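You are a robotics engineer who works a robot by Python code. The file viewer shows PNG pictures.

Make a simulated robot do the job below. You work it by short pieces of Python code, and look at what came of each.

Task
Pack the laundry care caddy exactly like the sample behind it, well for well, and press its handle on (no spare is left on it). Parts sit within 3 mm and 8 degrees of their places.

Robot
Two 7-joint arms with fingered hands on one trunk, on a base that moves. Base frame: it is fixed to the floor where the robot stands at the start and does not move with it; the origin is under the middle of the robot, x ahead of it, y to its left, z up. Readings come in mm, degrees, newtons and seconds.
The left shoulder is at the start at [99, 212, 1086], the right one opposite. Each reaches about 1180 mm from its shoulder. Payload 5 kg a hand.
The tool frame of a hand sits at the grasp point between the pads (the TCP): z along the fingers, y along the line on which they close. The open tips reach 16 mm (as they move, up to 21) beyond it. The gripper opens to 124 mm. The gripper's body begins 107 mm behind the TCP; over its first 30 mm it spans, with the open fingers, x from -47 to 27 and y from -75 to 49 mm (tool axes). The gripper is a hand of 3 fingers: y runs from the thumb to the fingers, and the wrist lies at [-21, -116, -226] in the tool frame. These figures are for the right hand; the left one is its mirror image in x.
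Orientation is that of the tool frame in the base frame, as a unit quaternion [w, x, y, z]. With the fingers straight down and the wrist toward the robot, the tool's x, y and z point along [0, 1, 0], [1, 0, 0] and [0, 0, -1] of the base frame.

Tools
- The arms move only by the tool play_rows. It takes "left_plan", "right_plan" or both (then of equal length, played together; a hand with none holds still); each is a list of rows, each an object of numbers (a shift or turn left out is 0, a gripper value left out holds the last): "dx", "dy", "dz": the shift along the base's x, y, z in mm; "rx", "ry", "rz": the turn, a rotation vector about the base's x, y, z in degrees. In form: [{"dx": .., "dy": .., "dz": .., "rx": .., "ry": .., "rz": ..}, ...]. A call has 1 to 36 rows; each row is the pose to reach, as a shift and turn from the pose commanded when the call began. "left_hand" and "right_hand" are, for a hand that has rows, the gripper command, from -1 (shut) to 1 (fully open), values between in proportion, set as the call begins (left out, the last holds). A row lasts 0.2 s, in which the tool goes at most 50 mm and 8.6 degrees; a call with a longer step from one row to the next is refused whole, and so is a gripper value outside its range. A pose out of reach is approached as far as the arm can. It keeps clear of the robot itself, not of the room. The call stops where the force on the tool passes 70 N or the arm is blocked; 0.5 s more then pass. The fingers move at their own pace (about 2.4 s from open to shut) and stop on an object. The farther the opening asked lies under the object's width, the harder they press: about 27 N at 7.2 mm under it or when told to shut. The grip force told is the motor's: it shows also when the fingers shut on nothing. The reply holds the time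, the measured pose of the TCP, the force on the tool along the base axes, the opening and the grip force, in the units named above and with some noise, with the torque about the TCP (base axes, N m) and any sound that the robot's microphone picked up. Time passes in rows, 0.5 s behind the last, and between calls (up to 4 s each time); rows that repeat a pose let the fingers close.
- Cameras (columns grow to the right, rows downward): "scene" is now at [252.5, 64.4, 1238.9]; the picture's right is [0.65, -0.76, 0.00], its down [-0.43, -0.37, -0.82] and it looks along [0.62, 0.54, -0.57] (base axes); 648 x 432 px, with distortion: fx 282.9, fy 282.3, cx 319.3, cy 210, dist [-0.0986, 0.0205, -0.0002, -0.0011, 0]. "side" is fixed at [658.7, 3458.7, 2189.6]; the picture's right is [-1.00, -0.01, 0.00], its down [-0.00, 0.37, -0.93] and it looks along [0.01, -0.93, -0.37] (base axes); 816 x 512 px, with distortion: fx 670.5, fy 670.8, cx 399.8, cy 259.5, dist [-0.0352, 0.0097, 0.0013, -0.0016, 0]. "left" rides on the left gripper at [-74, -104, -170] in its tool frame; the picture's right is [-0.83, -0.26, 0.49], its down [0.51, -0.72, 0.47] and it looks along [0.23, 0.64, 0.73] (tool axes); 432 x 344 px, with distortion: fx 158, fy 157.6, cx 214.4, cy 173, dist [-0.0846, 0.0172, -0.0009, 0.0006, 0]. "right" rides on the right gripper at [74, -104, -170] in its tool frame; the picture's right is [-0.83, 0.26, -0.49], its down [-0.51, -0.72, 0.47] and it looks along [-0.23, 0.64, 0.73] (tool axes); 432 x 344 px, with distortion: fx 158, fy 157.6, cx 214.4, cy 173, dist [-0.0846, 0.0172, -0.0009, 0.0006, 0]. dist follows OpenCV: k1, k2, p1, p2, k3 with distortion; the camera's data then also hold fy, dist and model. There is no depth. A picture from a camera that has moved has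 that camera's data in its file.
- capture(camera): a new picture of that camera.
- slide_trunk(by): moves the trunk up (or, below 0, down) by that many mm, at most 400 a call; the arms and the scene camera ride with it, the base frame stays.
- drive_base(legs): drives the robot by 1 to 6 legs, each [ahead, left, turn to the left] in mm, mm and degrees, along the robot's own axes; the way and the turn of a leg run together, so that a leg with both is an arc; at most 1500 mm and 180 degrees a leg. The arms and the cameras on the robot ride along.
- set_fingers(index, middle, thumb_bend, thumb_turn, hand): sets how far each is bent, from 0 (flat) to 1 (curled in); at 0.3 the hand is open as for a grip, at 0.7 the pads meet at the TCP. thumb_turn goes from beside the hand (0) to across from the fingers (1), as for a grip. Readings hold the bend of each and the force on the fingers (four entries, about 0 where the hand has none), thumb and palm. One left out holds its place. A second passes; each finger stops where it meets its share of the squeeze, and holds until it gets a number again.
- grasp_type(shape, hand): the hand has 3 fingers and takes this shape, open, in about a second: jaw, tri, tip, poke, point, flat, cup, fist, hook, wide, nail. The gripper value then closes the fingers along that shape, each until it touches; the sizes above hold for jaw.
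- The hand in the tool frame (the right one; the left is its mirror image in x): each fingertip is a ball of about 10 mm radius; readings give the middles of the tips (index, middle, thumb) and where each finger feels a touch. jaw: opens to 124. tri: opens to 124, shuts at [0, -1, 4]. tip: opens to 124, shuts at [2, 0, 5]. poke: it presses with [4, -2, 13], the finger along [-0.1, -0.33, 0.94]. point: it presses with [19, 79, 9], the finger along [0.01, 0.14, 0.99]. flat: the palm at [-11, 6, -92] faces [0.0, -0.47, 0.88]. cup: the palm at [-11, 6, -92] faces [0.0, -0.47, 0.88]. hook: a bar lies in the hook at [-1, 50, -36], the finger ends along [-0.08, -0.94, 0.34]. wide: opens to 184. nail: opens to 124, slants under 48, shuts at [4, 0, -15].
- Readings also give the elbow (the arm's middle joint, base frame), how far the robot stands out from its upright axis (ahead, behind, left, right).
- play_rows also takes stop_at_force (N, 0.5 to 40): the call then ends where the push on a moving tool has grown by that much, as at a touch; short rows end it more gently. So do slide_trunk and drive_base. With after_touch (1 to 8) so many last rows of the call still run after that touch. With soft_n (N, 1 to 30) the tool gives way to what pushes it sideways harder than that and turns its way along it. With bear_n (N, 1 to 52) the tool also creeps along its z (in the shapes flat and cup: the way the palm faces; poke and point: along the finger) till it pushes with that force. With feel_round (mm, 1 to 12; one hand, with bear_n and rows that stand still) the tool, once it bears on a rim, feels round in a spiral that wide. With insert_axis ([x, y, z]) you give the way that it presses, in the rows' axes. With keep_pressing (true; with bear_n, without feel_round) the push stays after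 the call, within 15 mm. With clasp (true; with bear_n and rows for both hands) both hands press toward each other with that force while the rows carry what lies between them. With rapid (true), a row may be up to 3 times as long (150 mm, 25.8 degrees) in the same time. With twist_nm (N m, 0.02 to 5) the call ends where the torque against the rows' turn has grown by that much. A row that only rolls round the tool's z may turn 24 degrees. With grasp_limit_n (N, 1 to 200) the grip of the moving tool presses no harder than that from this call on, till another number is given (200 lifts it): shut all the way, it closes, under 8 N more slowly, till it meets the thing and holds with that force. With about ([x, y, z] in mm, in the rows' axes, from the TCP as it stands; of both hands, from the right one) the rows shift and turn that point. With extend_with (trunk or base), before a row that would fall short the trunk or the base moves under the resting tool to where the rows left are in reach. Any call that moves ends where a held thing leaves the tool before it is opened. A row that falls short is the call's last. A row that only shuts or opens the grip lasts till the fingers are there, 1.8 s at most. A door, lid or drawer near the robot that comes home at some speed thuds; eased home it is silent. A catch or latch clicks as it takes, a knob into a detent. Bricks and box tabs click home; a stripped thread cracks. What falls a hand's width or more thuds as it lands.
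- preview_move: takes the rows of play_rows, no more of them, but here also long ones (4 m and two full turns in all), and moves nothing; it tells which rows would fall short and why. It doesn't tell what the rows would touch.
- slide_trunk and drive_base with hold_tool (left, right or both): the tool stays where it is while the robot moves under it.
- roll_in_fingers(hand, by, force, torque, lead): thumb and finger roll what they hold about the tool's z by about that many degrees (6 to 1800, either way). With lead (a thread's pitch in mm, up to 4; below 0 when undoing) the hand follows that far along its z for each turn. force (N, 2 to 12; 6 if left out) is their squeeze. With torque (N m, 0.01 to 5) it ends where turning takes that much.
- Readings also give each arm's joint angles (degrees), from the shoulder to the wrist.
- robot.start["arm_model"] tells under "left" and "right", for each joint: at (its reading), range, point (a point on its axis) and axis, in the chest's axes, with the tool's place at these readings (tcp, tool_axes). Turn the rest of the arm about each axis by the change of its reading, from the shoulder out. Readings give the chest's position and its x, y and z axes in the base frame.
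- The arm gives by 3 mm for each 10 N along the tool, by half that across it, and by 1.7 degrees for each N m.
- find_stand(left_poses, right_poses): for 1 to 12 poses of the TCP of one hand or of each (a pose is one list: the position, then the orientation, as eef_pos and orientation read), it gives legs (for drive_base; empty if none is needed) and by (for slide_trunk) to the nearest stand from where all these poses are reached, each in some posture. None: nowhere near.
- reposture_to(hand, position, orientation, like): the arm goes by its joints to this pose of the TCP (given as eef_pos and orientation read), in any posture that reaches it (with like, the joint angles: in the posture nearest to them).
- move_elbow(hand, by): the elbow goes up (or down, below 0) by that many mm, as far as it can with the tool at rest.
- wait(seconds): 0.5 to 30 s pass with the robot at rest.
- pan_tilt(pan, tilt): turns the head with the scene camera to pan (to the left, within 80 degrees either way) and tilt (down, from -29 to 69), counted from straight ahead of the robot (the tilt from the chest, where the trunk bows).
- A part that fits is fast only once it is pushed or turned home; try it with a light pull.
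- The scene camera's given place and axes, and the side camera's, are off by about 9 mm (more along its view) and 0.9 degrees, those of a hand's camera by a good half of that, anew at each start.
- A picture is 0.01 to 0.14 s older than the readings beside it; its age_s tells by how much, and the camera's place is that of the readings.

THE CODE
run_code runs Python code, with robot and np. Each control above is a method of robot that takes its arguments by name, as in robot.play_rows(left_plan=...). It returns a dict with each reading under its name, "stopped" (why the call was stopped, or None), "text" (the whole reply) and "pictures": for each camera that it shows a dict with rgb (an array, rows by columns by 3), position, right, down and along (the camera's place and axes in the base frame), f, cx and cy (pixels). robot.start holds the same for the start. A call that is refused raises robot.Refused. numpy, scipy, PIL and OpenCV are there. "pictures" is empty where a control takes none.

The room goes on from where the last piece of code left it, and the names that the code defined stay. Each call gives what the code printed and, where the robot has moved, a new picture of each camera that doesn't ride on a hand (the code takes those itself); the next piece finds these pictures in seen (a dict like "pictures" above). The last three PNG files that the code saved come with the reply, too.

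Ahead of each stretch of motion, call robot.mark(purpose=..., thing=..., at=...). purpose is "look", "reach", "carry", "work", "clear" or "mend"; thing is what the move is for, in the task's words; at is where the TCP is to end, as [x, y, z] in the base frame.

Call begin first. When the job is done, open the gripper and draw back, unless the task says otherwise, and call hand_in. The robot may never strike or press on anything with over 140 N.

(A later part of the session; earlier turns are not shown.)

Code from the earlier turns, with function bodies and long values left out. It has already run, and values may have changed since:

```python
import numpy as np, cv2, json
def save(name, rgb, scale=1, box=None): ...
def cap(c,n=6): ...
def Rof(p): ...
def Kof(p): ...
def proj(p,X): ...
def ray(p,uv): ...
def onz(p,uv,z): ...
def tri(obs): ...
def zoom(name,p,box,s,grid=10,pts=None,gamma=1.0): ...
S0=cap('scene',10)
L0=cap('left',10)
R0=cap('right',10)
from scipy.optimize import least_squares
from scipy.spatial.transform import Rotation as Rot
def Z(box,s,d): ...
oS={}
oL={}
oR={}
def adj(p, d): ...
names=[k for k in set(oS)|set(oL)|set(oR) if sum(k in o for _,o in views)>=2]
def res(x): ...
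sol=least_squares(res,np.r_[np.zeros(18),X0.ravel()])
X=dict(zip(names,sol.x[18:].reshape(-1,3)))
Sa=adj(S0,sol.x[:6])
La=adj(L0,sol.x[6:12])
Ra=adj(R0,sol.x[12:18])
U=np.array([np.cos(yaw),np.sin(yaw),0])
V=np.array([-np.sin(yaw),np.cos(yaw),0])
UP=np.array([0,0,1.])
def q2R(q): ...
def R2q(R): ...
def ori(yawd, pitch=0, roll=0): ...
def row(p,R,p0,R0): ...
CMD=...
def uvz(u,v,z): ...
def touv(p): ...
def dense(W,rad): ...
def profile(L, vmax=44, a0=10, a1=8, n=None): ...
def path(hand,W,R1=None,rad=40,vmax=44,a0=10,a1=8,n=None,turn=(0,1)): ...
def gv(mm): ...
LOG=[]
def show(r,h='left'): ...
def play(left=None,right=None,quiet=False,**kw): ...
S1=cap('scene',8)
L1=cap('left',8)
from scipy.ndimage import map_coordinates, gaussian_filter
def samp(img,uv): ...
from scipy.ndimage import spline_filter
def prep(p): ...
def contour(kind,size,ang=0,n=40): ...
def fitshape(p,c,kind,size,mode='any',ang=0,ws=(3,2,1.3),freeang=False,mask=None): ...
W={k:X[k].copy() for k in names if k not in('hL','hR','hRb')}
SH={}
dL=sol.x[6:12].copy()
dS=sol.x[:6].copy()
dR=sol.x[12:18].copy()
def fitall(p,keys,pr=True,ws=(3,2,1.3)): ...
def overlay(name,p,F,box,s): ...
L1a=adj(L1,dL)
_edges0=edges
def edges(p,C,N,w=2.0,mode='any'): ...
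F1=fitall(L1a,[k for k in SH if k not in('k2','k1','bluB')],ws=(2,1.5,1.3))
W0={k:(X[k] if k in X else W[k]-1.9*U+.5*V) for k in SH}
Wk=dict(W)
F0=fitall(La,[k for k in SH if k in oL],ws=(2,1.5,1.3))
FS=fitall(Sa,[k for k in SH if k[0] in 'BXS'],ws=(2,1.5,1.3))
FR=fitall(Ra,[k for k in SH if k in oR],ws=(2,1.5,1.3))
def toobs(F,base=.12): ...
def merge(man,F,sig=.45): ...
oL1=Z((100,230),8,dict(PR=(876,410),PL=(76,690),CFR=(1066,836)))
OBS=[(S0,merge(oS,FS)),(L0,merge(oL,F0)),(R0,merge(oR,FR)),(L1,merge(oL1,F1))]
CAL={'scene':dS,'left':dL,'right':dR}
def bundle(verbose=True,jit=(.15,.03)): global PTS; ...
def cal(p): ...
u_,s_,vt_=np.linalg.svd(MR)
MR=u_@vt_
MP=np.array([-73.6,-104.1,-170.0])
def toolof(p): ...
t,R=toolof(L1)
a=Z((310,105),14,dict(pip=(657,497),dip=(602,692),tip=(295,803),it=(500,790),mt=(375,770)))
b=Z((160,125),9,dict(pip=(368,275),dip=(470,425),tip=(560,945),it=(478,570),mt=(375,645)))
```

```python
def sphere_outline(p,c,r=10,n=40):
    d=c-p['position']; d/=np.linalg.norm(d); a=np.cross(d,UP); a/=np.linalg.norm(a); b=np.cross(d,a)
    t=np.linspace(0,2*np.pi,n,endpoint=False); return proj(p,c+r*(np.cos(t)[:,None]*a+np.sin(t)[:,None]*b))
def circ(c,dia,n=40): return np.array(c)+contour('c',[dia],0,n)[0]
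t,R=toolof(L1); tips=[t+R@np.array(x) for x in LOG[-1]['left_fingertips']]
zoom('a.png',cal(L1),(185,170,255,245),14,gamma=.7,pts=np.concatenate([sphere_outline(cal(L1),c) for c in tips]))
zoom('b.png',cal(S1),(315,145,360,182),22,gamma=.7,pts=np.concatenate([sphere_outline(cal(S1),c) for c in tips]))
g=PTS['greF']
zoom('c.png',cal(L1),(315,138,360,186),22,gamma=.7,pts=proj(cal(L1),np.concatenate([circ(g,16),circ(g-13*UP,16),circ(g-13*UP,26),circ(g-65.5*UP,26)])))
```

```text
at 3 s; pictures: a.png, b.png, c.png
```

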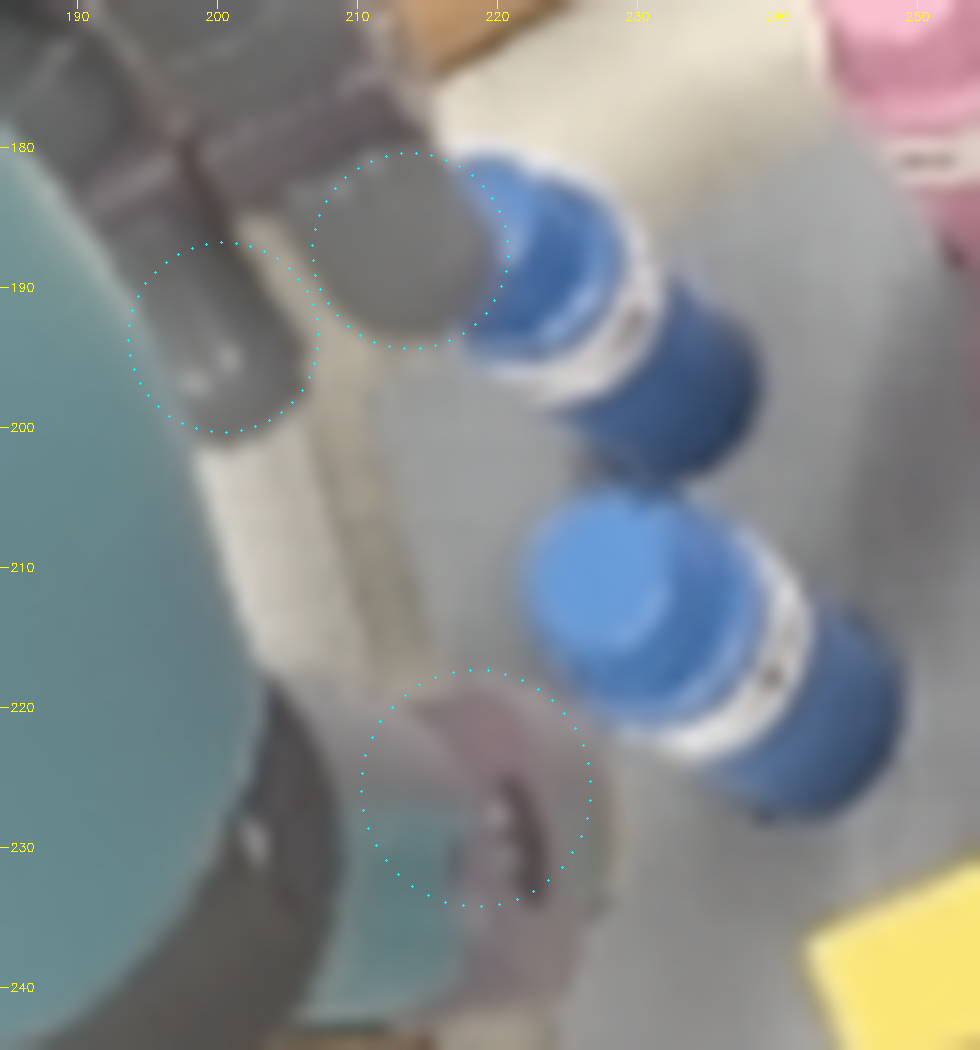

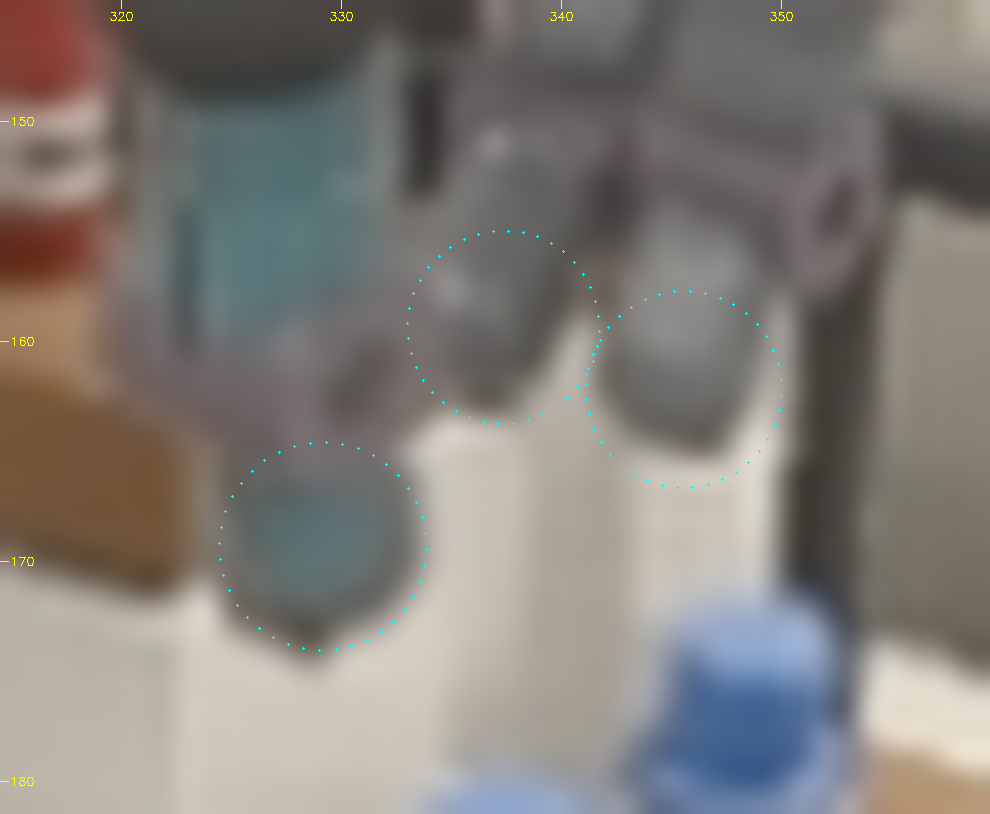

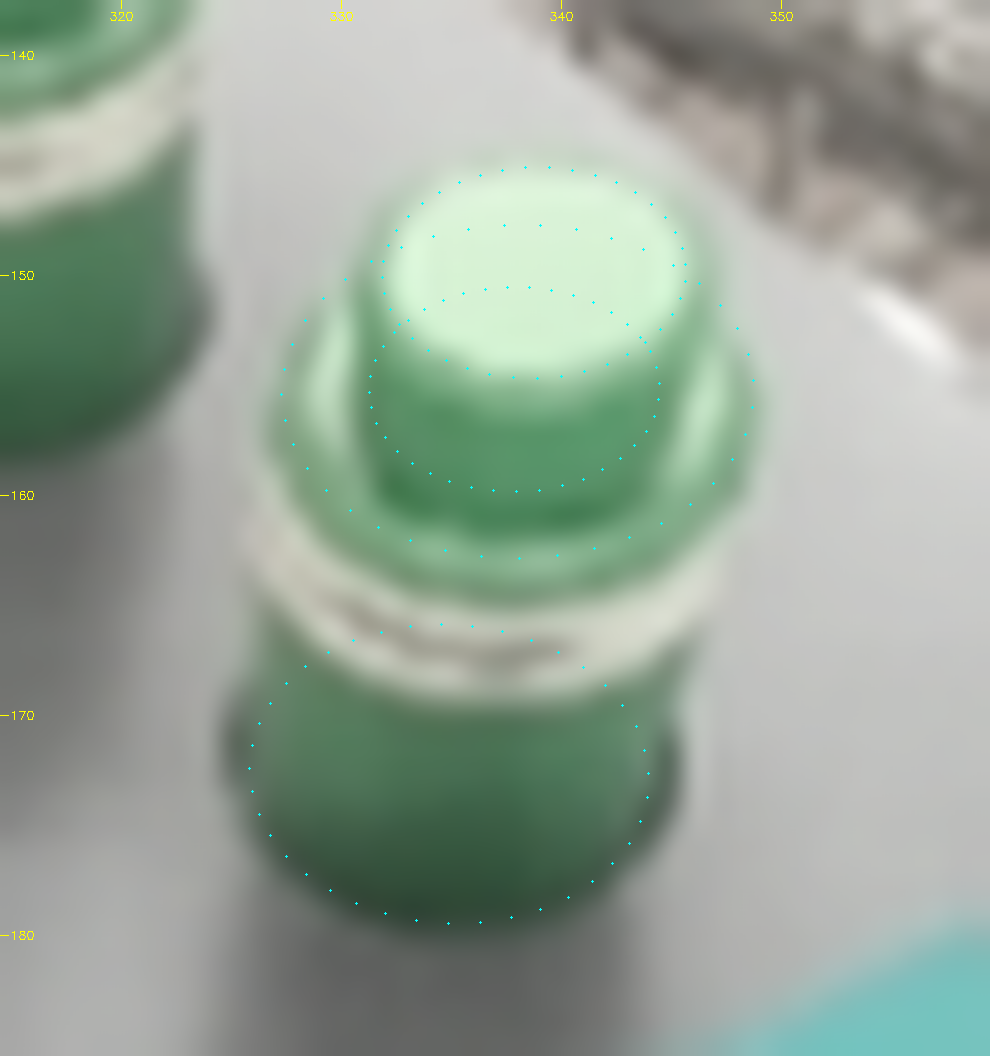

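```python
R85=ori(8.5)
def look(n=6,scene=False):
    p=cap('left',n); prep(p); t,R=toolof(p)
    e=touv(t)-touv(CMD['left'][0]); rv=np.degrees((Rot.from_matrix(R)*CMD['left'][1].inv()).as_rotvec())
    print('cam tcp',np.round(touv(t),2),'err',np.round(e,2),'rot err',np.round(touv(rv),2))
    p['err']=e; p['rerr']=rv; p['r']=LOG[-1]
    return p
def mark(purpose,thing,p): robot.mark(purpose=purpose,thing=thing,at=[round(float(x),1) for x in p])
c=touv(PTS['yF'])
tgt=uvz(c[0]+.5-.3,c[1]-2.5-1.4,932+.9)
mark('reach','yellow dryer sheet box',tgt)
r=play(path('left',[tgt+np.array([0,0,25]),tgt],R85,rad=25,a0=8,a1=5),left_hand=gv(21))
L2=look(); S2=cap('scene',8); prep(S2); D2=cap('side',8)
t,R=toolof(L2); tips=[t+R@np.array(x) for x in r['left_fingertips']]
save('a.png',L2['rgb'],3)
zoom('b.png',cal(S2),(295,150,365,240),13,gamma=.7,pts=np.concatenate([sphere_outline(cal(S2),c) for c in tips]))
zoom('c.png',cal(L2),(180,150,270,250),11,gamma=.7,pts=np.concatenate([sphere_outline(cal(L2),c) for c in tips]))
```

```text
t 4.8 stop None uvz [666.1 285.  932.1] cmd [667.4 283.4 932.9] F [-0.4, 0.6, -0.5] T [0.0, 0.0, -0.03] open 20.4 grip 0.0
  tips [[-7.8, 19.5, 4.7], [14.6, 20.4, 5.2], [0.2, -21.6, 3.3]] ff [0.0, 0.0, 0.0, 0.0, 0.0, 0.0] rot err [ 0.09 -0.07 -0.06]
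   ["left joints allow a turn about the tool's z of: [220.0, -130.0]"]
cam tcp [668.24 286.14 930.78] err [ 0.84  2.74 -2.12] rot err [-0.01 -0.11 -0.14]
at 5 s; pictures: scene, side, a.png, b.png, c.png
```

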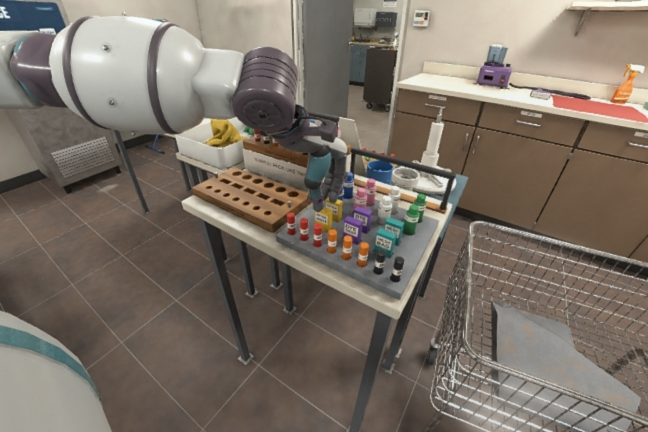

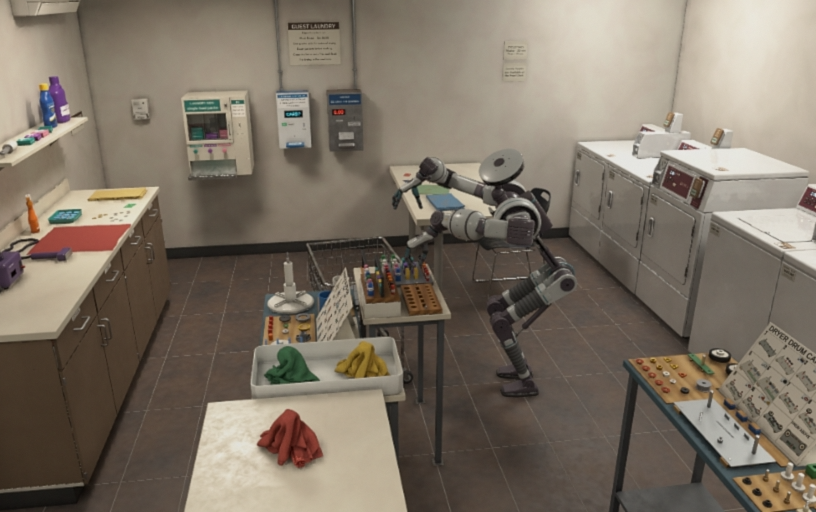

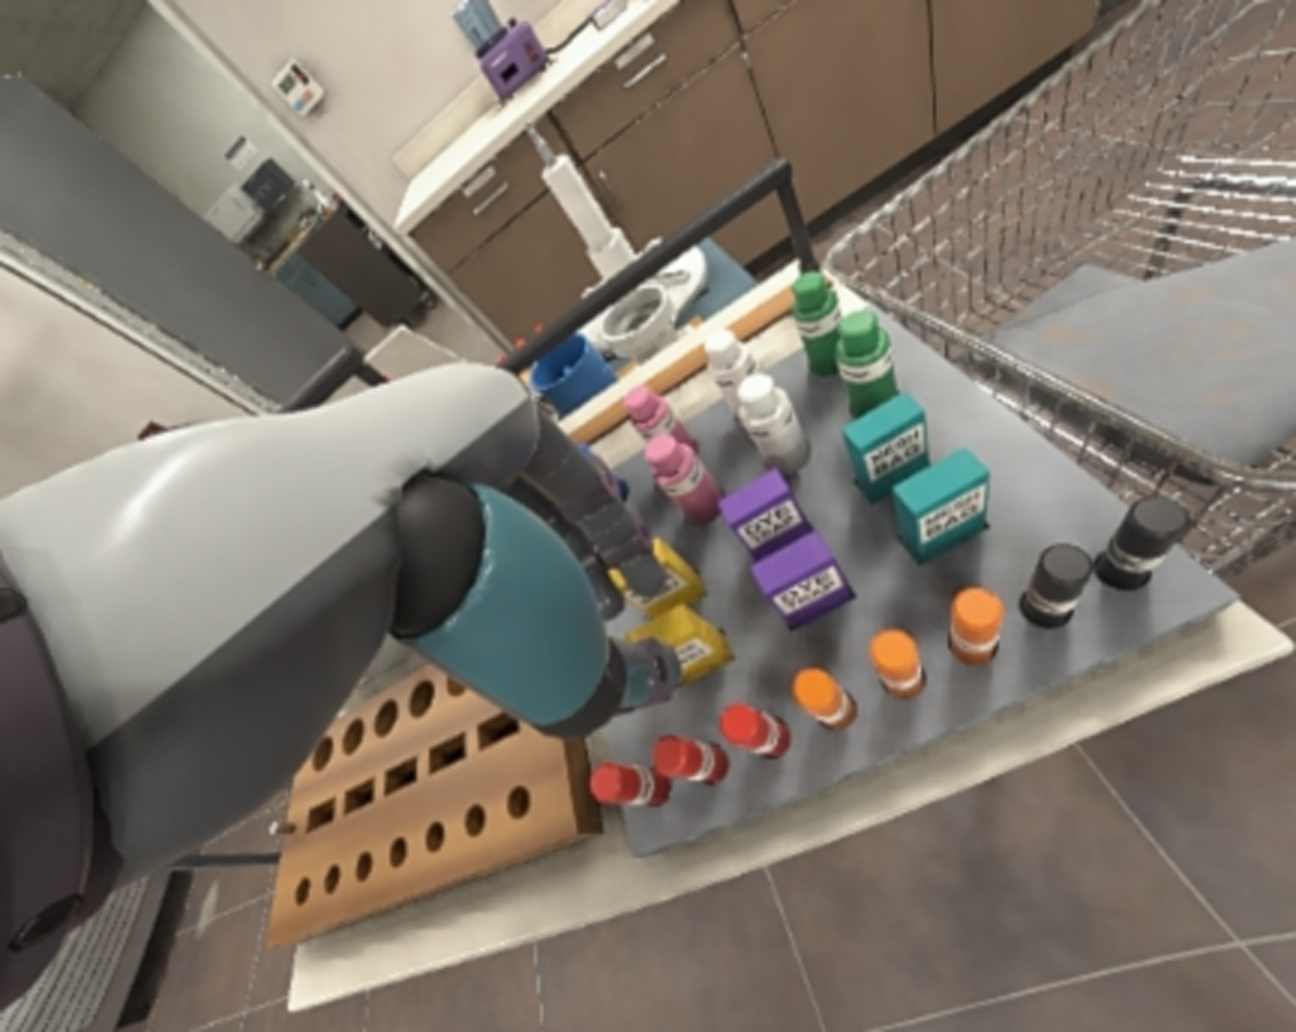

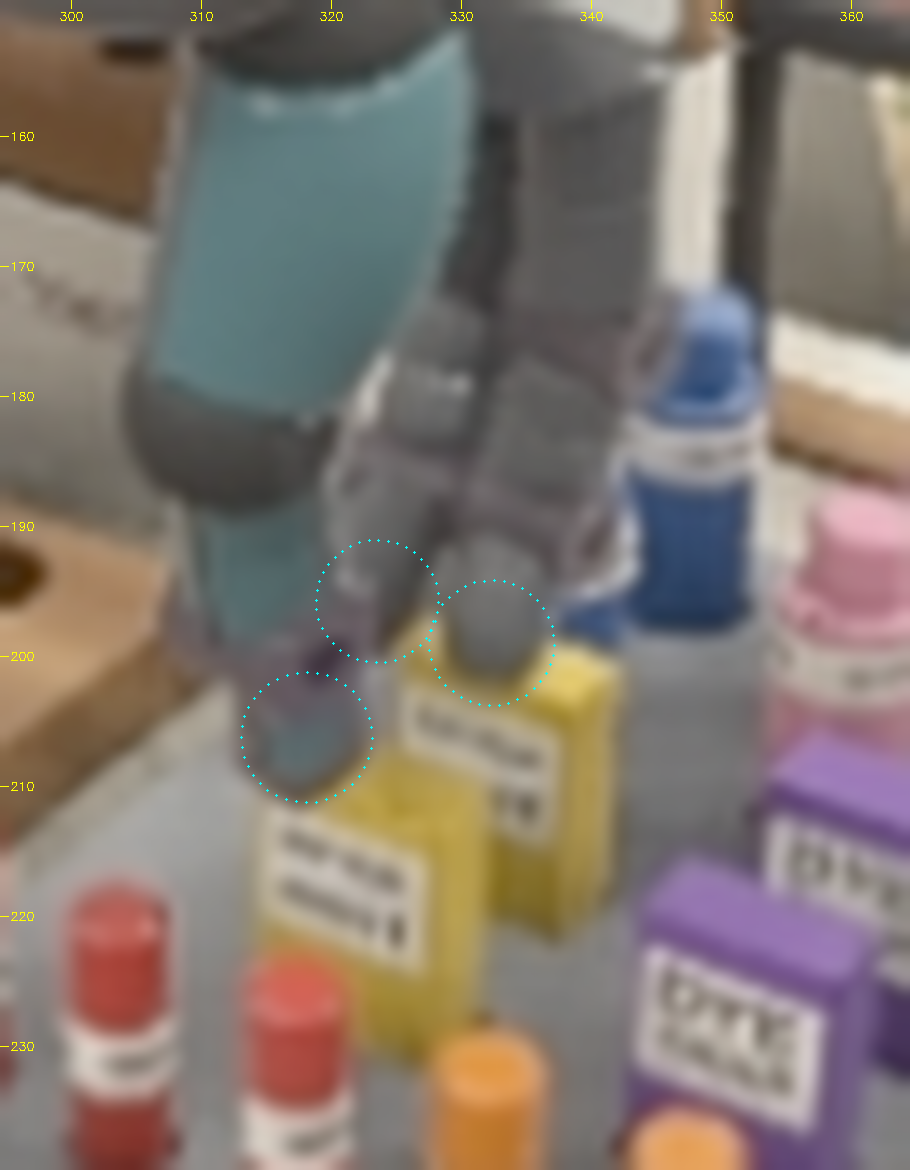

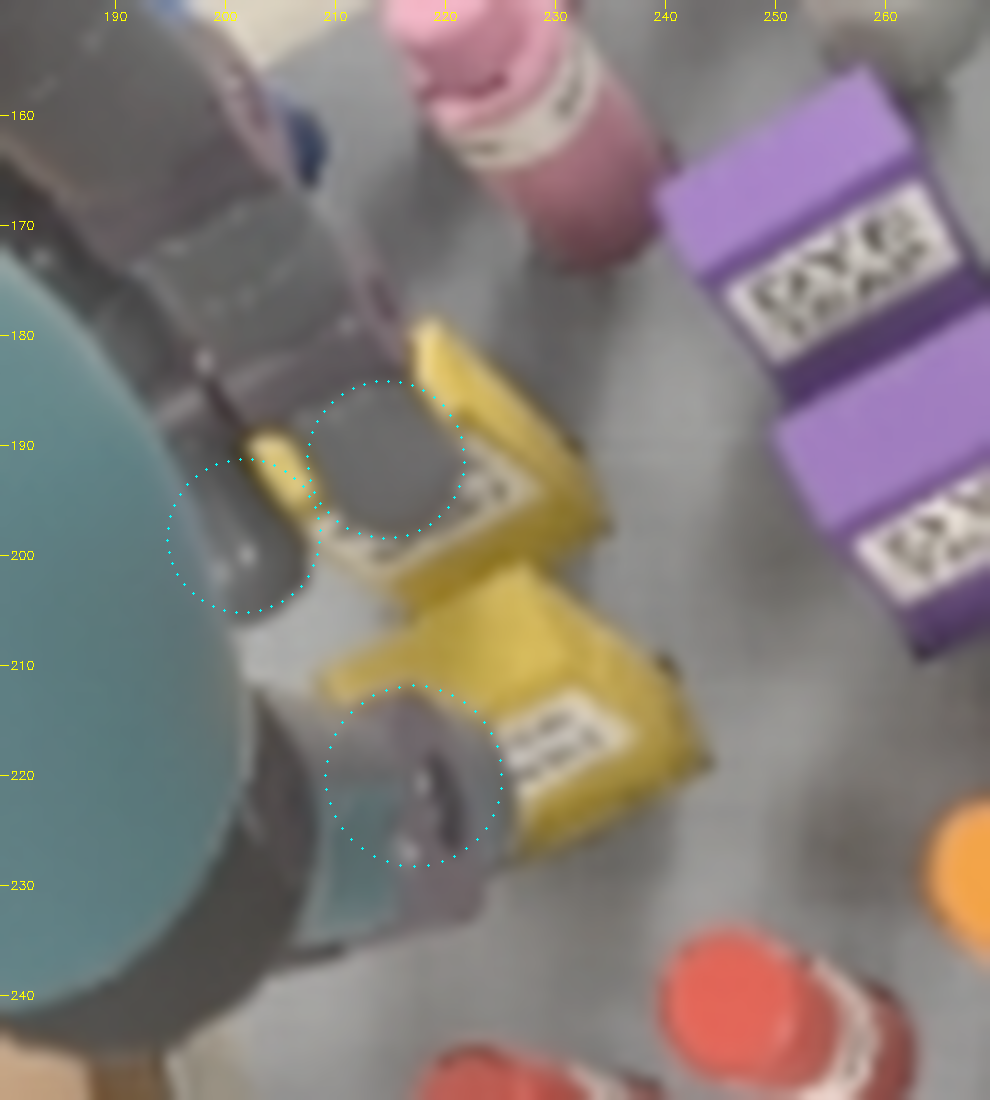

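```python
def prep(p):
    if 'spl' not in p:
        f=p.get('flt',p['rgb'].astype(np.float32)); 
        p['spl']=np.stack([spline_filter(f[...,c].astype(float),3) for c in range(3)],-1)
    return p['spl']
for k in SH:
    if k in PTS: W[k]=PTS[k].copy()
W['S1']=uvz(633.5,628.9,867.7)
for k in SH:
    if k[:3] in('blu','pin','whi','gre'): SH[k]=('c',[17.5],'first')
F2=fitall(cal(L2),['B1','B2','B3','B4','X1','X2','X3','X4','S1','S2','S3','S4','S5','S6','S7','r1','r2','r3','o1','o2','o3','k1','k2','pF','pB','tF','tB','pinF','pinB','greF','greB','whiF','whiB'],ws=(2.5,1.5,1.3))
overlay('a.png',cal(L2),F2,(80,80,432,320),4)
OBS.append((L2,toobs(F2)))
print(); so=bundle(jit=(1.0,.1))
t,R=toolof(L2)
a=Z((295,150),13,dict(pip=(655,345),dip=(588,540),tip=(325,665)))
b=Z((180,150),11,dict(pip=(240,100),dip=(382,305),tip=(440,800)))
print()
for k in a:
    x,e=tri([(cal(S2),a[k]),(cal(L2),b[k])]); print(k,np.round(R.T@(x-t),1),e)
zoom('b.png',D2,(390,235,430,285),20,gamma=.6,grid=5)
```

```text
B1 [-1.5 -3.1] [26.5] 0.13 1.0 | B2 [-1.  -2.2] [27.4] 0.08 1.0 | B3 [-0.9 -1.9] [27.8] 0.07 1.0 | B4 [-0.9 -1.5] [27.3] 0.1 1.0 | X1 [-0.6 -3.3] [17.  34.7] 0.1 1.0 | X2 [-0.4 -2.5] [17.  34.8] 0.11 1.0 | X3 [-0.4 -1.2] [17.  34.5] 0.08 1.0 | X4 [-0.3 -1.2] [17.1 34.9] 0.07 1.0 | S1 [-0.3 -3.4] [16.1] 0.08 1.0 | S2 [-0.1 -2.5] [16.7] 0.1 1.0 | S3 [-0.3 -2.2] [16.8] 0.08 1.0 | S4 [-0.1 -1.8] [16.7] 0.08 1.0 | S5 [-0.  -1.4] [16.6] 0.07 1.0 | S6 [-0.1 -1.1] [16.8] 0.09 1.0 | S7 [-0.  -0.8] [16.9] 0.06 1.0 | r1 [-0.7  0.2] [15.] 0.43 0.5 | r2 [0.3 1.8] [13.2] 0.27 0.72 | r3 [0.1 0.7] [15.4] 0.39 0.65 | o1 [0.1 0.6] [15.6] 0.28 0.8 | o2 [0.5 0.4] [14.9] 0.45 0.62 | o3 [1.  0.3] [14.3] 0.41 0.7 | k1 [0.4 0.6] [12.8] 0.47 0.75 | k2 [ 0.3 -0.1] [13.1] 0.36 0.75 | pF [-0.6  0.9] [15.8 32.9] 0.11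 1.0 | pB [-0.9  0.9] [15.8 33.6] 0.1 1.0 | tF [-0.5  1.2] [15.7 33.4] 0.11 1.0 | tB [-0.8  1.2] [15.8 33.4] 0.1 1.0 | pinF [-1.   0.5] [18.2] 0.23 0.88 | pinB [-0.9  1. ] [17.7] 0.32 0.78 | greF [-1.1  1.5] [16.3] 0.47 0.5 | greB [-0.5  1.3] [16.4] 0.44 0.55 | whiF [-1.3  1.1] [19.1] 0.18 0.95 | whiB [-2.   1.2] [18.5] 0.28 0.6 | 
scene [-2.84 -0.29 -1.69 -0.44  0.74  1.14] +- [2.63 2.49 3.12 0.15 0.2  0.16]
left [-0.19 -0.48  1.    0.15  0.23  0.2 ] +- [2.   2.02 2.51 0.14 0.13 0.15]
right [ 0.01  0.49 -0.19  0.28 -0.09 -0.44] +- [2.12 2.08 2.56 0.22 0.22 0.23]
jit [[-0.11, -0.01, -0.03, -0.02, 0.02, 0.03], [-0.2, 0.01, 0.57, -0.02, 0.0, -0.01], [0.0, 0.06, -0.01, 0.03, -0.01, -0.05], [-0.08, 0.27, 0.43, 0.03, -0.04, 0.06], [0.26, -0.35, -1.01, 0.01, 0.06, -0.03]]
rms [0.49, 0.62, 0.52, 0.36, 0.52]
B1 [732.5 626.2 867.6]; B2 [732.6 585.2 867.6]; B3 [732.5 543.8 867.6]; B4 [732.3 502.7 867.6]; B5 [732.3 461.7 867.6]; B6 [732.1 420.4 867.6]; CBR [755.1 379.6 867.6]; CFL [607.1 664.3 867.6]; CFR [607.6 380.4 867.6]; PL [682.8 655.  881.7]; PR [682.2 391.8 881.7]; S1 [634.2 628.3 867.6]; S2 [634.2 593.6 867.6]; S3 [634.  558.2 867.6]; S4 [634.1 523.1 867.6]; S5 [634.1 488.1 867.6]; S6 [634.  453.  867.6]; S7 [634.  417.9 867.6]; TBR [838.1  79.9 859.5]; TFL [588.  354.4 859.5]; TFR [589.1  80.3 859.5]; X1 [682.4 617.5 867.6]; X2 [682.3 570.1 867.6]; X3 [682.2 523.  867.6]; X4 [682.1 476.  867.6]; X5 [682.1 428.9 867.6]; bluB [810.8 306.4 924.8]; bluF [759.3 306.9 924.8]; greB [811.  127.2 924.9]; greF [759.3 127.1 924.8]; hL [910.8 348.3 941.9]; hR [913.3  88.7 942. ]; hRb [914.   87.2 852. ]; k1 [615.  134.6 906.9]; k2 [615.1 101.8 906.9]; o1 [615.1 233.6 906.9]; o2 [615.1 200.6 906.9]; o3 [615.  167.5 906.9]; pB [709.3 217.2 909.3]; pF [667.3 217.4 909.3]; pinB [810.6 246.7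 924.8]; pinF [758.9 246.8 924.8]; r1 [615.2 332.7 906.9]; r2 [615.  299.9 906.9]; r3 [615.1 266.4 906.9]; sFRb [799.2 375.7 915.1]; sH [ 870.8  384.9 1034.2]; sHb [875.4 387.  938.8]; sk [821.5 444.4 977.3]; sr [823.7 410.5 979.2]; st [870.8 422.4 981.2]; sy [870.  467.  982.5]; tB [709.2 147.2 909.3]; tF [667.1 147.3 909.3]; whiB [810.8 187.  924.8]; whiF [758.9 187.  924.8]; yB [709.5 287.2 909.3]; yF [667.3 287.2 909.4]; 
pip [-24.2  37.  -45.5] [array([-0.4,  0.2]), array([ 0.2, -0.8])]
dip [-21.7  25.  -16. ] [array([-0.1,  0. ]), array([ 0.1, -0.2])]
tip [-13.4 -37.1 -22.8] [array([-0.2, -0. ]), array([ 0.2, -0.3])]
at 5 s; pictures: a.png, b.png
```

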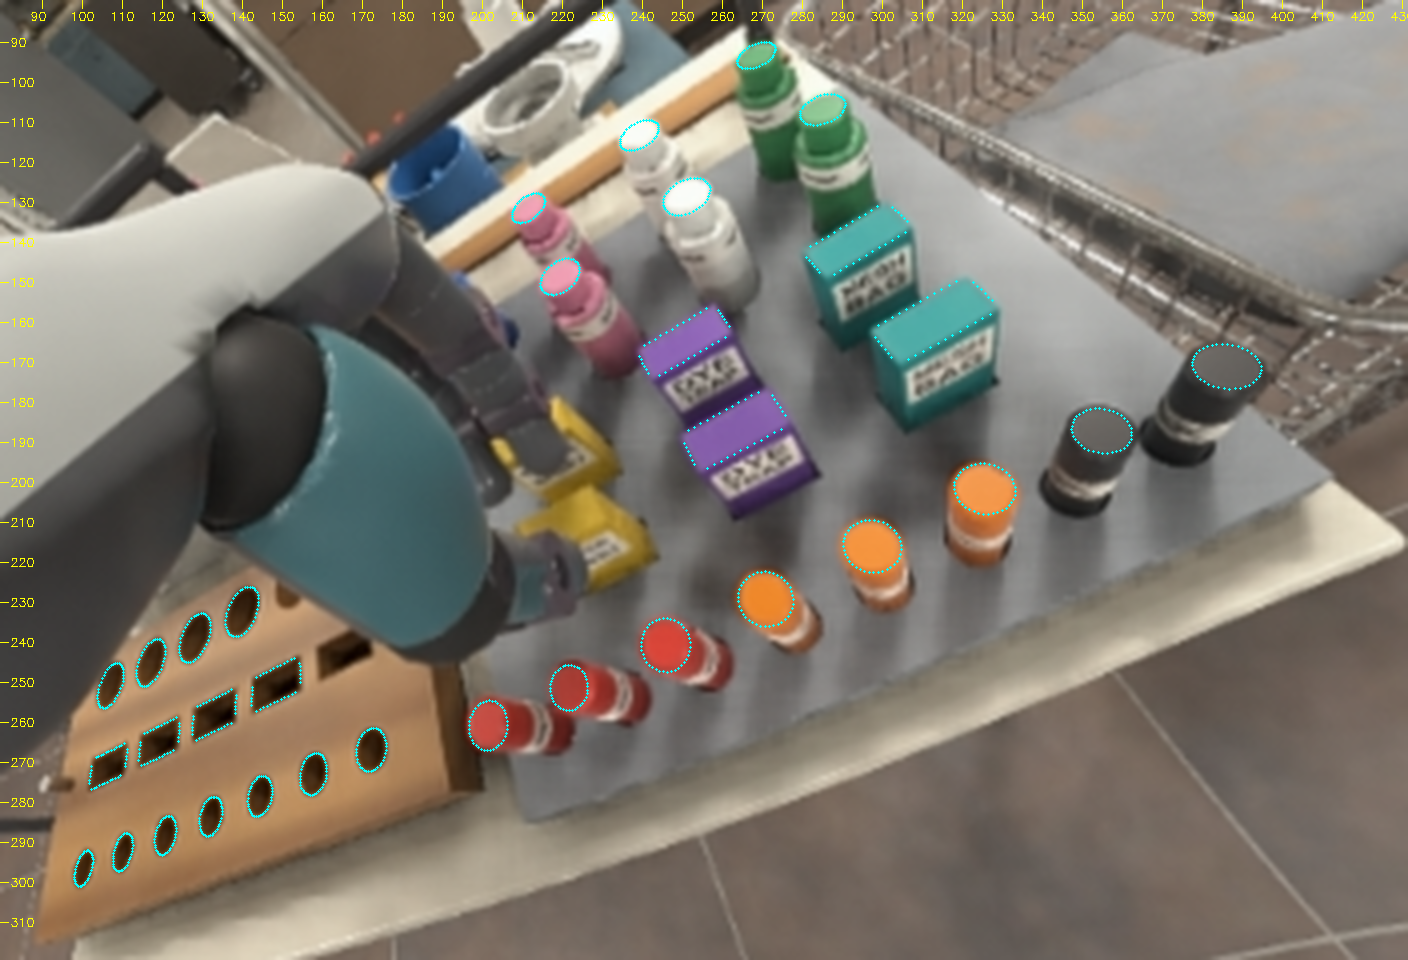

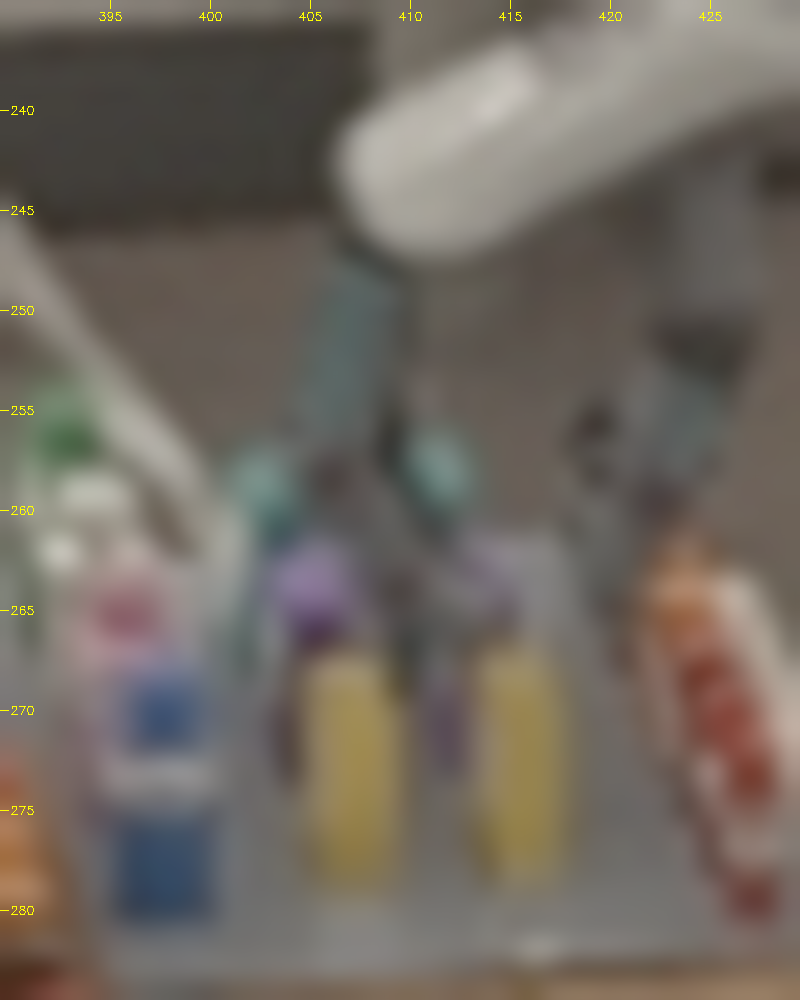

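```python
for k in SH:
    if k in PTS: W[k]=PTS[k].copy()
def rel(du,dv,dz): return CMD['left'][0]+uvz(du,dv,dz)
tgt=rel(-.2,-1.0,907.3-931.5)
mark('reach','yellow dryer sheet box',tgt)
r=play(path('left',[tgt],vmax=5,a0=4,a1=2.5),stop_at_force=4)
L3=look(); S3=cap('scene',8)
t,R=toolof(L3); tips=[t+R@np.array(x) for x in r['left_fingertips']]
zoom('b.png',cal(S3),(295,165,365,240),14,gamma=.7,pts=np.concatenate([sphere_outline(cal(S3),c) for c in tips]))
zoom('c.png',cal(L3),(180,150,270,250),11,gamma=.7)
```

```text
t 6.7 stop None uvz [667.6 281.2 909.8] cmd [667.2 282.4 908.7] F [-0.3, -0.5, 1.6] T [0.04, -0.07, -0.01] open 20.7 grip 0.0
  tips [[-7.8, 19.5, 4.7], [15.0, 20.6, 3.9], [0.2, -21.6, 3.3]] ff [0.1, 2.1, 0.0, 0.0, 0.1, 0.1] rot err [ 0.17 -0.15 -0.06]
   ["left joints allow a turn about the tool's z of: [220.0, -120.0]"]
cam tcp [668.38 283.1  910.27] err [1.18 0.7  1.57] rot err [ 0.08 -0.37 -0.18]
at 7 s; pictures: scene, side, b.png, c.png
```

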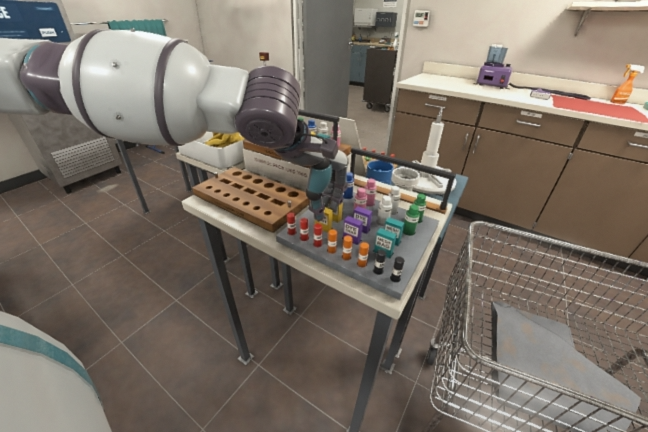

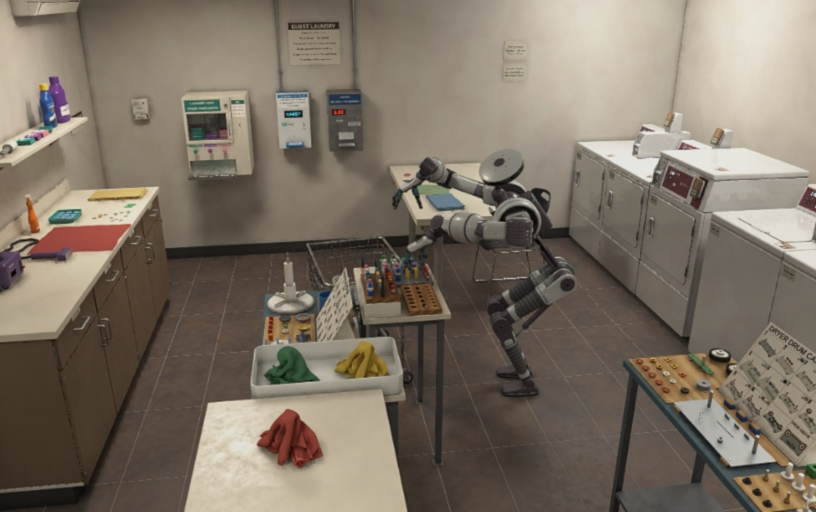

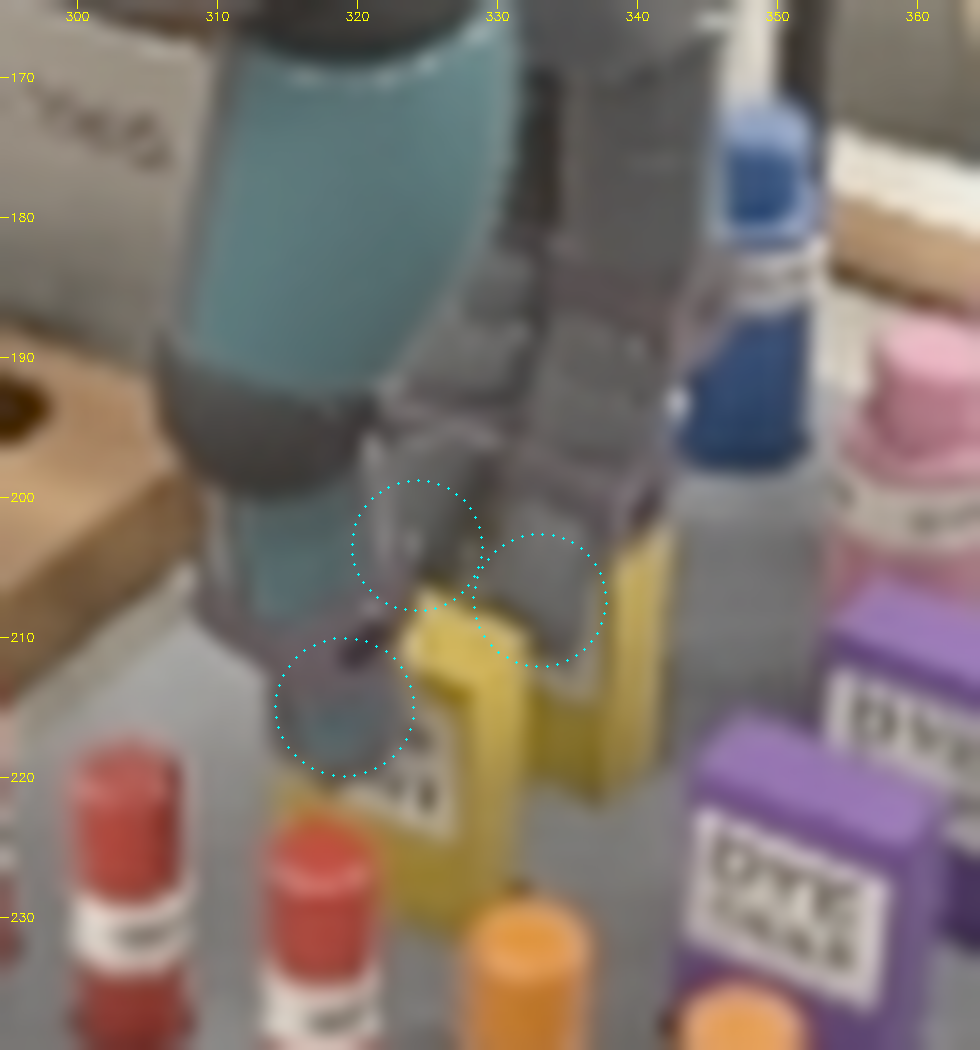

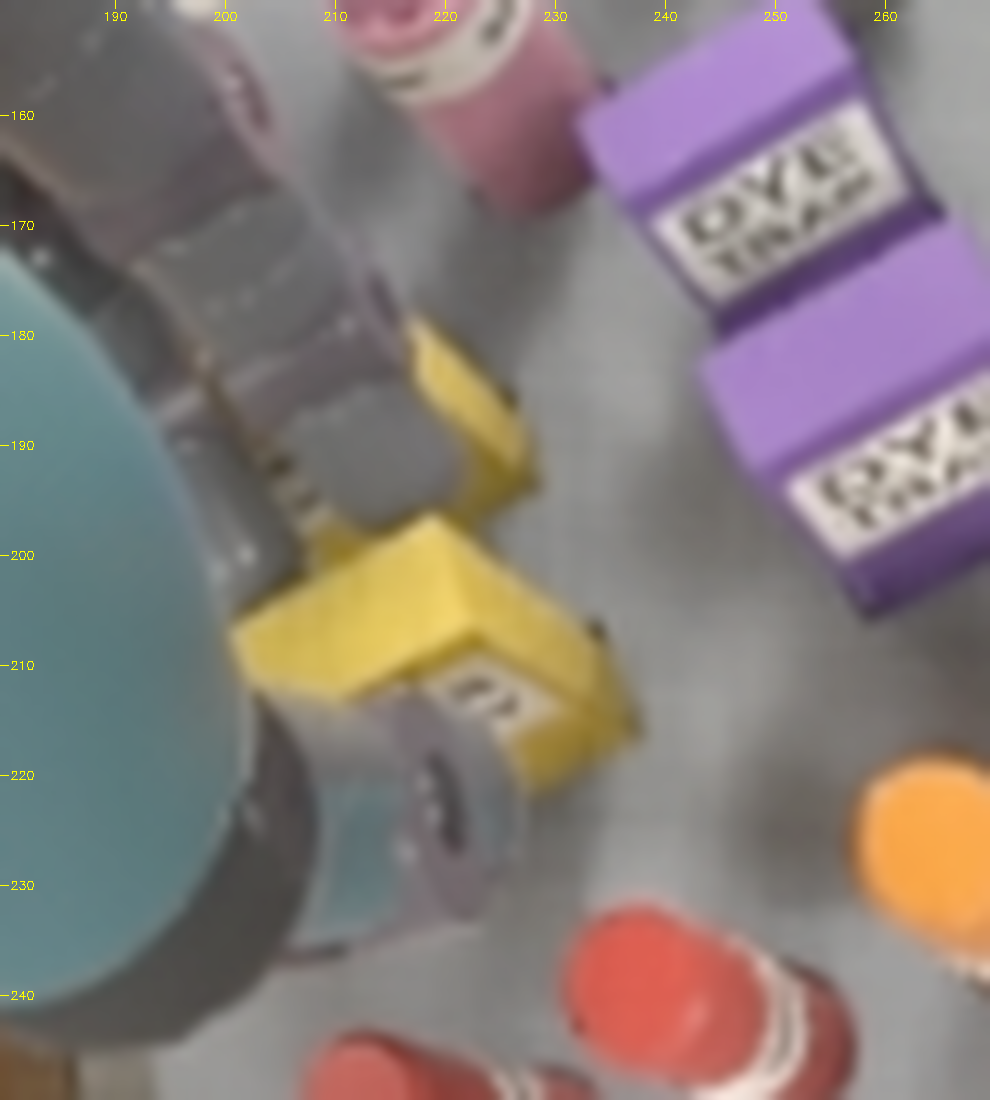

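```python
print(LOG[-1]['text'])
HANDPOLY=np.array([(0,160),(30,150),(90,130),(150,117),(178,120),(186,138),(203,148),(222,180),(226,195),(231,215),(231,240),(208,246),(196,256),(176,255),(128,222),(60,270),(30,315),(0,344)],np.float32)
def inhand(uv): return np.array([cv2.pointPolygonTest(HANDPOLY,(float(a),float(b)),False)>=0 for a,b in uv])
PRESENT={k:True for k in SH}   # wells: True = empty, parts: True = on the tray
def visible(p,k,extra=None):
    C=W[k]+contour(SH[k][0],SH[k][1])[0]; uv=proj(p,C)
    if ((C-p['position'])@Rof(p)[2]).min()<60: return False
    h,w=p['rgb'].shape[:2]
    if uv[:,0].min()<3 or uv[:,1].min()<3 or uv[:,0].max()>w-4 or uv[:,1].max()>h-4: return False
    return not inhand(uv).any()
def locate(p,skip=(),verbose=True,sp=1.2,sr=.15):
    prep(p); q0=cal(p); q=q0; d=np.zeros(6)
    keys=[k for k in SH if PRESENT[k] and k not in skip and visible(q,k)]
    for ws in ((3,1.8),(1.4,1.2)):
        F={k:fitshape(q,W[k],*SH[k],ws=ws) for k in keys}
        o=toobs(F); ks=list(o)
        def res(d):
            e=(proj(adj(q0,d),[W[k] for k in ks])-np.array([o[k][0] for k in ks]))/np.array([o[k][1] for k in ks])[:,None]
            return np.r_[e.ravel(),d/np.array([sp]*3+[sr]*3)]
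        so=least_squares(res,d,loss='soft_l1',f_scale=1.5); d=so.x; q=adj(q0,d)
    p['d']=d; p['q']=q; p['F']=F; p['o']=o
    t,R=toolof(adj(p,d)); p['tcp']=t; p['Rt']=R
    cov=np.linalg.inv(so.jac.T@so.jac)
    rv=np.degrees((Rot.from_matrix(R)*CMD['left'][1].inv()).as_rotvec())
    if verbose: print('located',len(ks),'tcp',np.round(touv(t),2),'vs cmd',np.round(touv(t-CMD['left'][0]),2),'rot',np.round(touv(rv),2),'d',np.round(d,2),'sd',np.round(np.sqrt(np.diag(cov))[:3],2),'rms',round(float(np.sqrt(np.mean(so.fun[:-6]**2))),2))
    return q
for p in (L0,L1,L2,L3): locate(p,skip=('yF','yB'))
q=L3['q']
zoom('a.png',q,(190,165,250,230),16,gamma=.7,pts=proj(q,np.concatenate([W[k]+contour('r',[15.5,33.5])[0] for k in ('yF','yB')])))
```

```text
t: 6.7
left_eef_pos: [618.7, 376.8, 909.8]
left_orientation: [0.0, 0.653, 0.757, 0.002]
left_force: [-0.3, -0.5, 1.6]
left_torque: [0.04, -0.07, -0.01]
left_opening: 20.7
left_gripper_force: 0.0
left_shape: jaw
left_bend: [0.64, 0.64, 0.64, 1.0]
left_finger forces: [0.1, 2.1, 0.0, 0.0, 0.1, 0.1]
left_fingertips: [[-7.8, 19.5, 4.7], [15.0, 20.6, 3.9], [0.2, -21.6, 3.3]]
left_touch: [-, [16.8, 36.7, 4.1], -]
left_joint angles: [18.8, 104.6, 17.8, 132.4, 66.2, -61.5, 65.9]
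left_elbow: [170.4, 673.6, 1200.4]
right_eef_pos: [659.2, -150.3, 1058.9]
right_orientation: [0.0, 0.707, 0.707, 0.0]
right_force: [0.2, 0.1, 0.6]
right_torque: [0.02, 0.03, -0.02]
right_opening: 123.4
right_gripper_force: 0.0
right_shape: jaw
right_bend: [0.3, 0.3, 0.3, 0.97]
right_finger forces: [0.0, 0.0, 0.1, 0.0, 0.1, 0.1]
right_fingertips: [[9.0, 70.9, 3.9], [-15.6, 72.2, 5.2], [0.5, -72.5, 2.2]]
right_joint angles: [128.4, 50.9, -64.3, 125.2, 71.2, -99.9, 67.7]
right_elbow: [424.1, -566.4, 1116.0]
left joints allow a turn about the tool's z of: [220.0, -120.0]
trunk travel left (down, up): [-275.0, 288.0]
robot x, y, heading: [0.5, -1.7, 0.2]
stands out: [755.0, 297.0, 764.0, 651.0]
chest position: [82.9, -1.0, 1098.4]
chest axes: [[0.8074, 0.0001, -0.59], [0.0, 1.0, 0.0001], [0.59, -0.0001, 0.8074]]
head pan, tilt: [40.8, 35.0]
located 26 tcp [ 635.82  487.04 1064.49] vs cmd [-31.38 204.64 155.79] rot [-0.03 -0.05 -8.53] d [ 0.02 -0.02  0.52 -0.02  0.04 -0.01] sd [0.56 0.64 0.4 ] rms 0.41
located 30 tcp [752.34 309.19 973.73] vs cmd [85.14 26.79 65.03] rot [-0.26 -0.1  -0.21] d [-0.04  0.26  0.44  0.03 -0.03  0.06] sd [0.26 0.31 0.23] rms 0.4
located 27 tcp [667.82 285.71 931.78] vs cmd [ 0.62  3.31 23.08] rot [ 0.04 -0.1  -0.13] d [ 0.15 -0.46 -1.08  0.02  0.04 -0.02] sd [0.28 0.34 0.24] rms 0.41
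located 24 tcp [668.53 283.88 909.23] vs cmd [1.33 1.48 0.53] rot [ 0.06 -0.2  -0.14] d [-0.47  0.25  1.14  0.15 -0.08  0.  ] sd [0.28 0.32 0.21] rms 0.47
at 7 s; pictures: a.png
```

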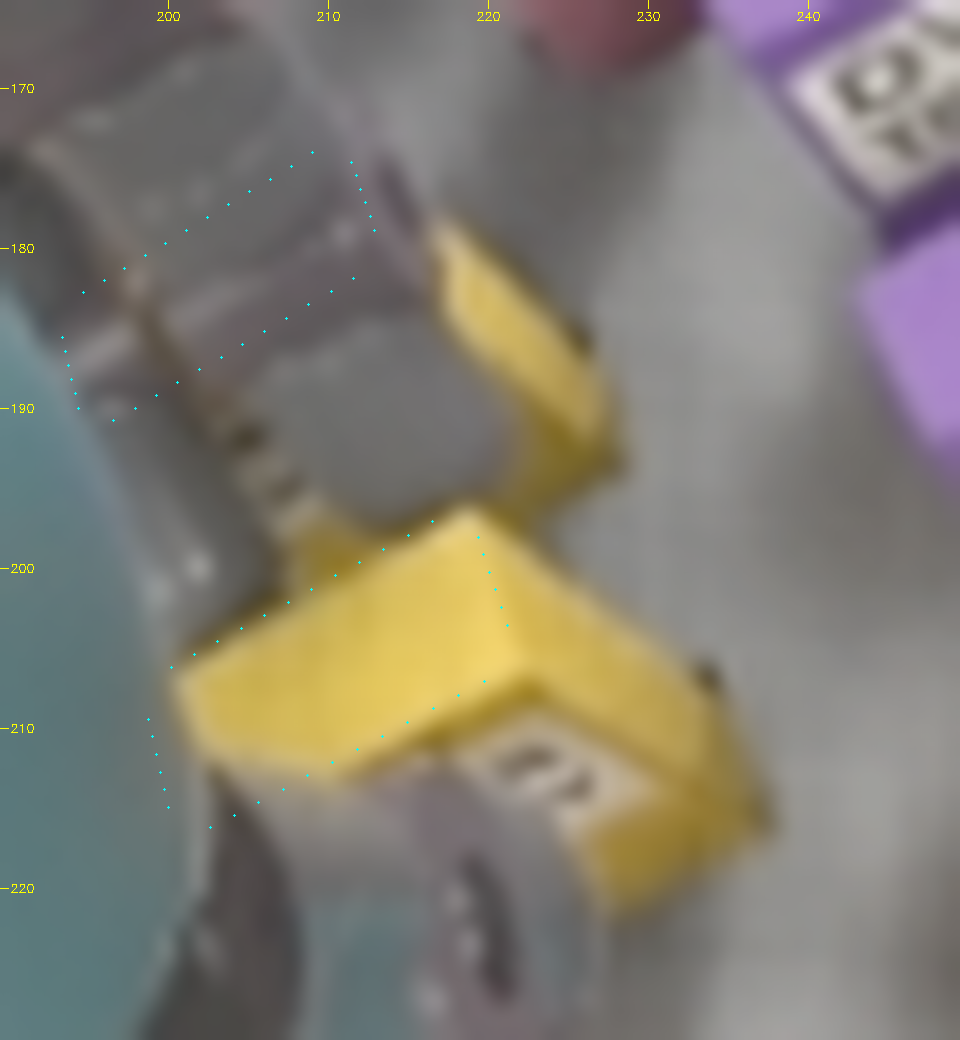

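```python
def hold(n): return [CMD['left']]*n
def touch(r): print('  ',[l for l in r['text'].split('\n') if l.startswith('left_touch')])
r=play(hold(1),left_hand=-1,grasp_limit_n=10); touch(r)
L4=look(); S4=cap('scene',8); q=locate(L4,skip=('yF','yB'))
zoom('a.png',q,(190,165,250,230),16,gamma=.7,pts=proj(q,np.concatenate([W[k]+contour('r',[15.5,33.5])[0] for k in ('yF','yB')])))
t,R=L4['tcp'],L4['Rt']; tips=[t+R@np.array(x) for x in r['left_fingertips']]
zoom('b.png',cal(S4),(295,165,365,240),14,gamma=.7,pts=np.concatenate([sphere_outline(cal(S4),c) for c in tips]))
```

```text
t 7.9 stop None uvz [667.5 281.2 909.8] cmd [667.2 282.4 908.7] F [-0.2, -0.5, 2.8] T [0.03, -0.08, -0.06] open 13.4 grip 9.8
  tips [[-8.3, 15.5, 6.4], [16.1, 15.7, 3.3], [0.2, -16.3, 2.9]] ff [5.0, 5.7, 0.1, 0.1, 8.1, 0.1] rot err [ 0.11 -0.4  -0.22]
   ["left joints allow a turn about the tool's z of: [220.0, -120.0]"]
   ['left_touch: [[-8.7, 8.8, 5.9], [15.2, 9.9, 5.4], [-0.3, -7.1, 2.9]]']
cam tcp [668.31 283.02 910.26] err [1.1  0.62 1.56] rot err [ 0.09 -0.41 -0.2 ]
located 25 tcp [668.35 283.78 909.11] vs cmd [1.15 1.38 0.41] rot [ 0.07 -0.23 -0.16] d [-0.39  0.33  1.14  0.15 -0.09 -0.  ] sd [0.28 0.32 0.21] rms 0.54
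at 8 s; pictures: scene, side, a.png, b.png
```

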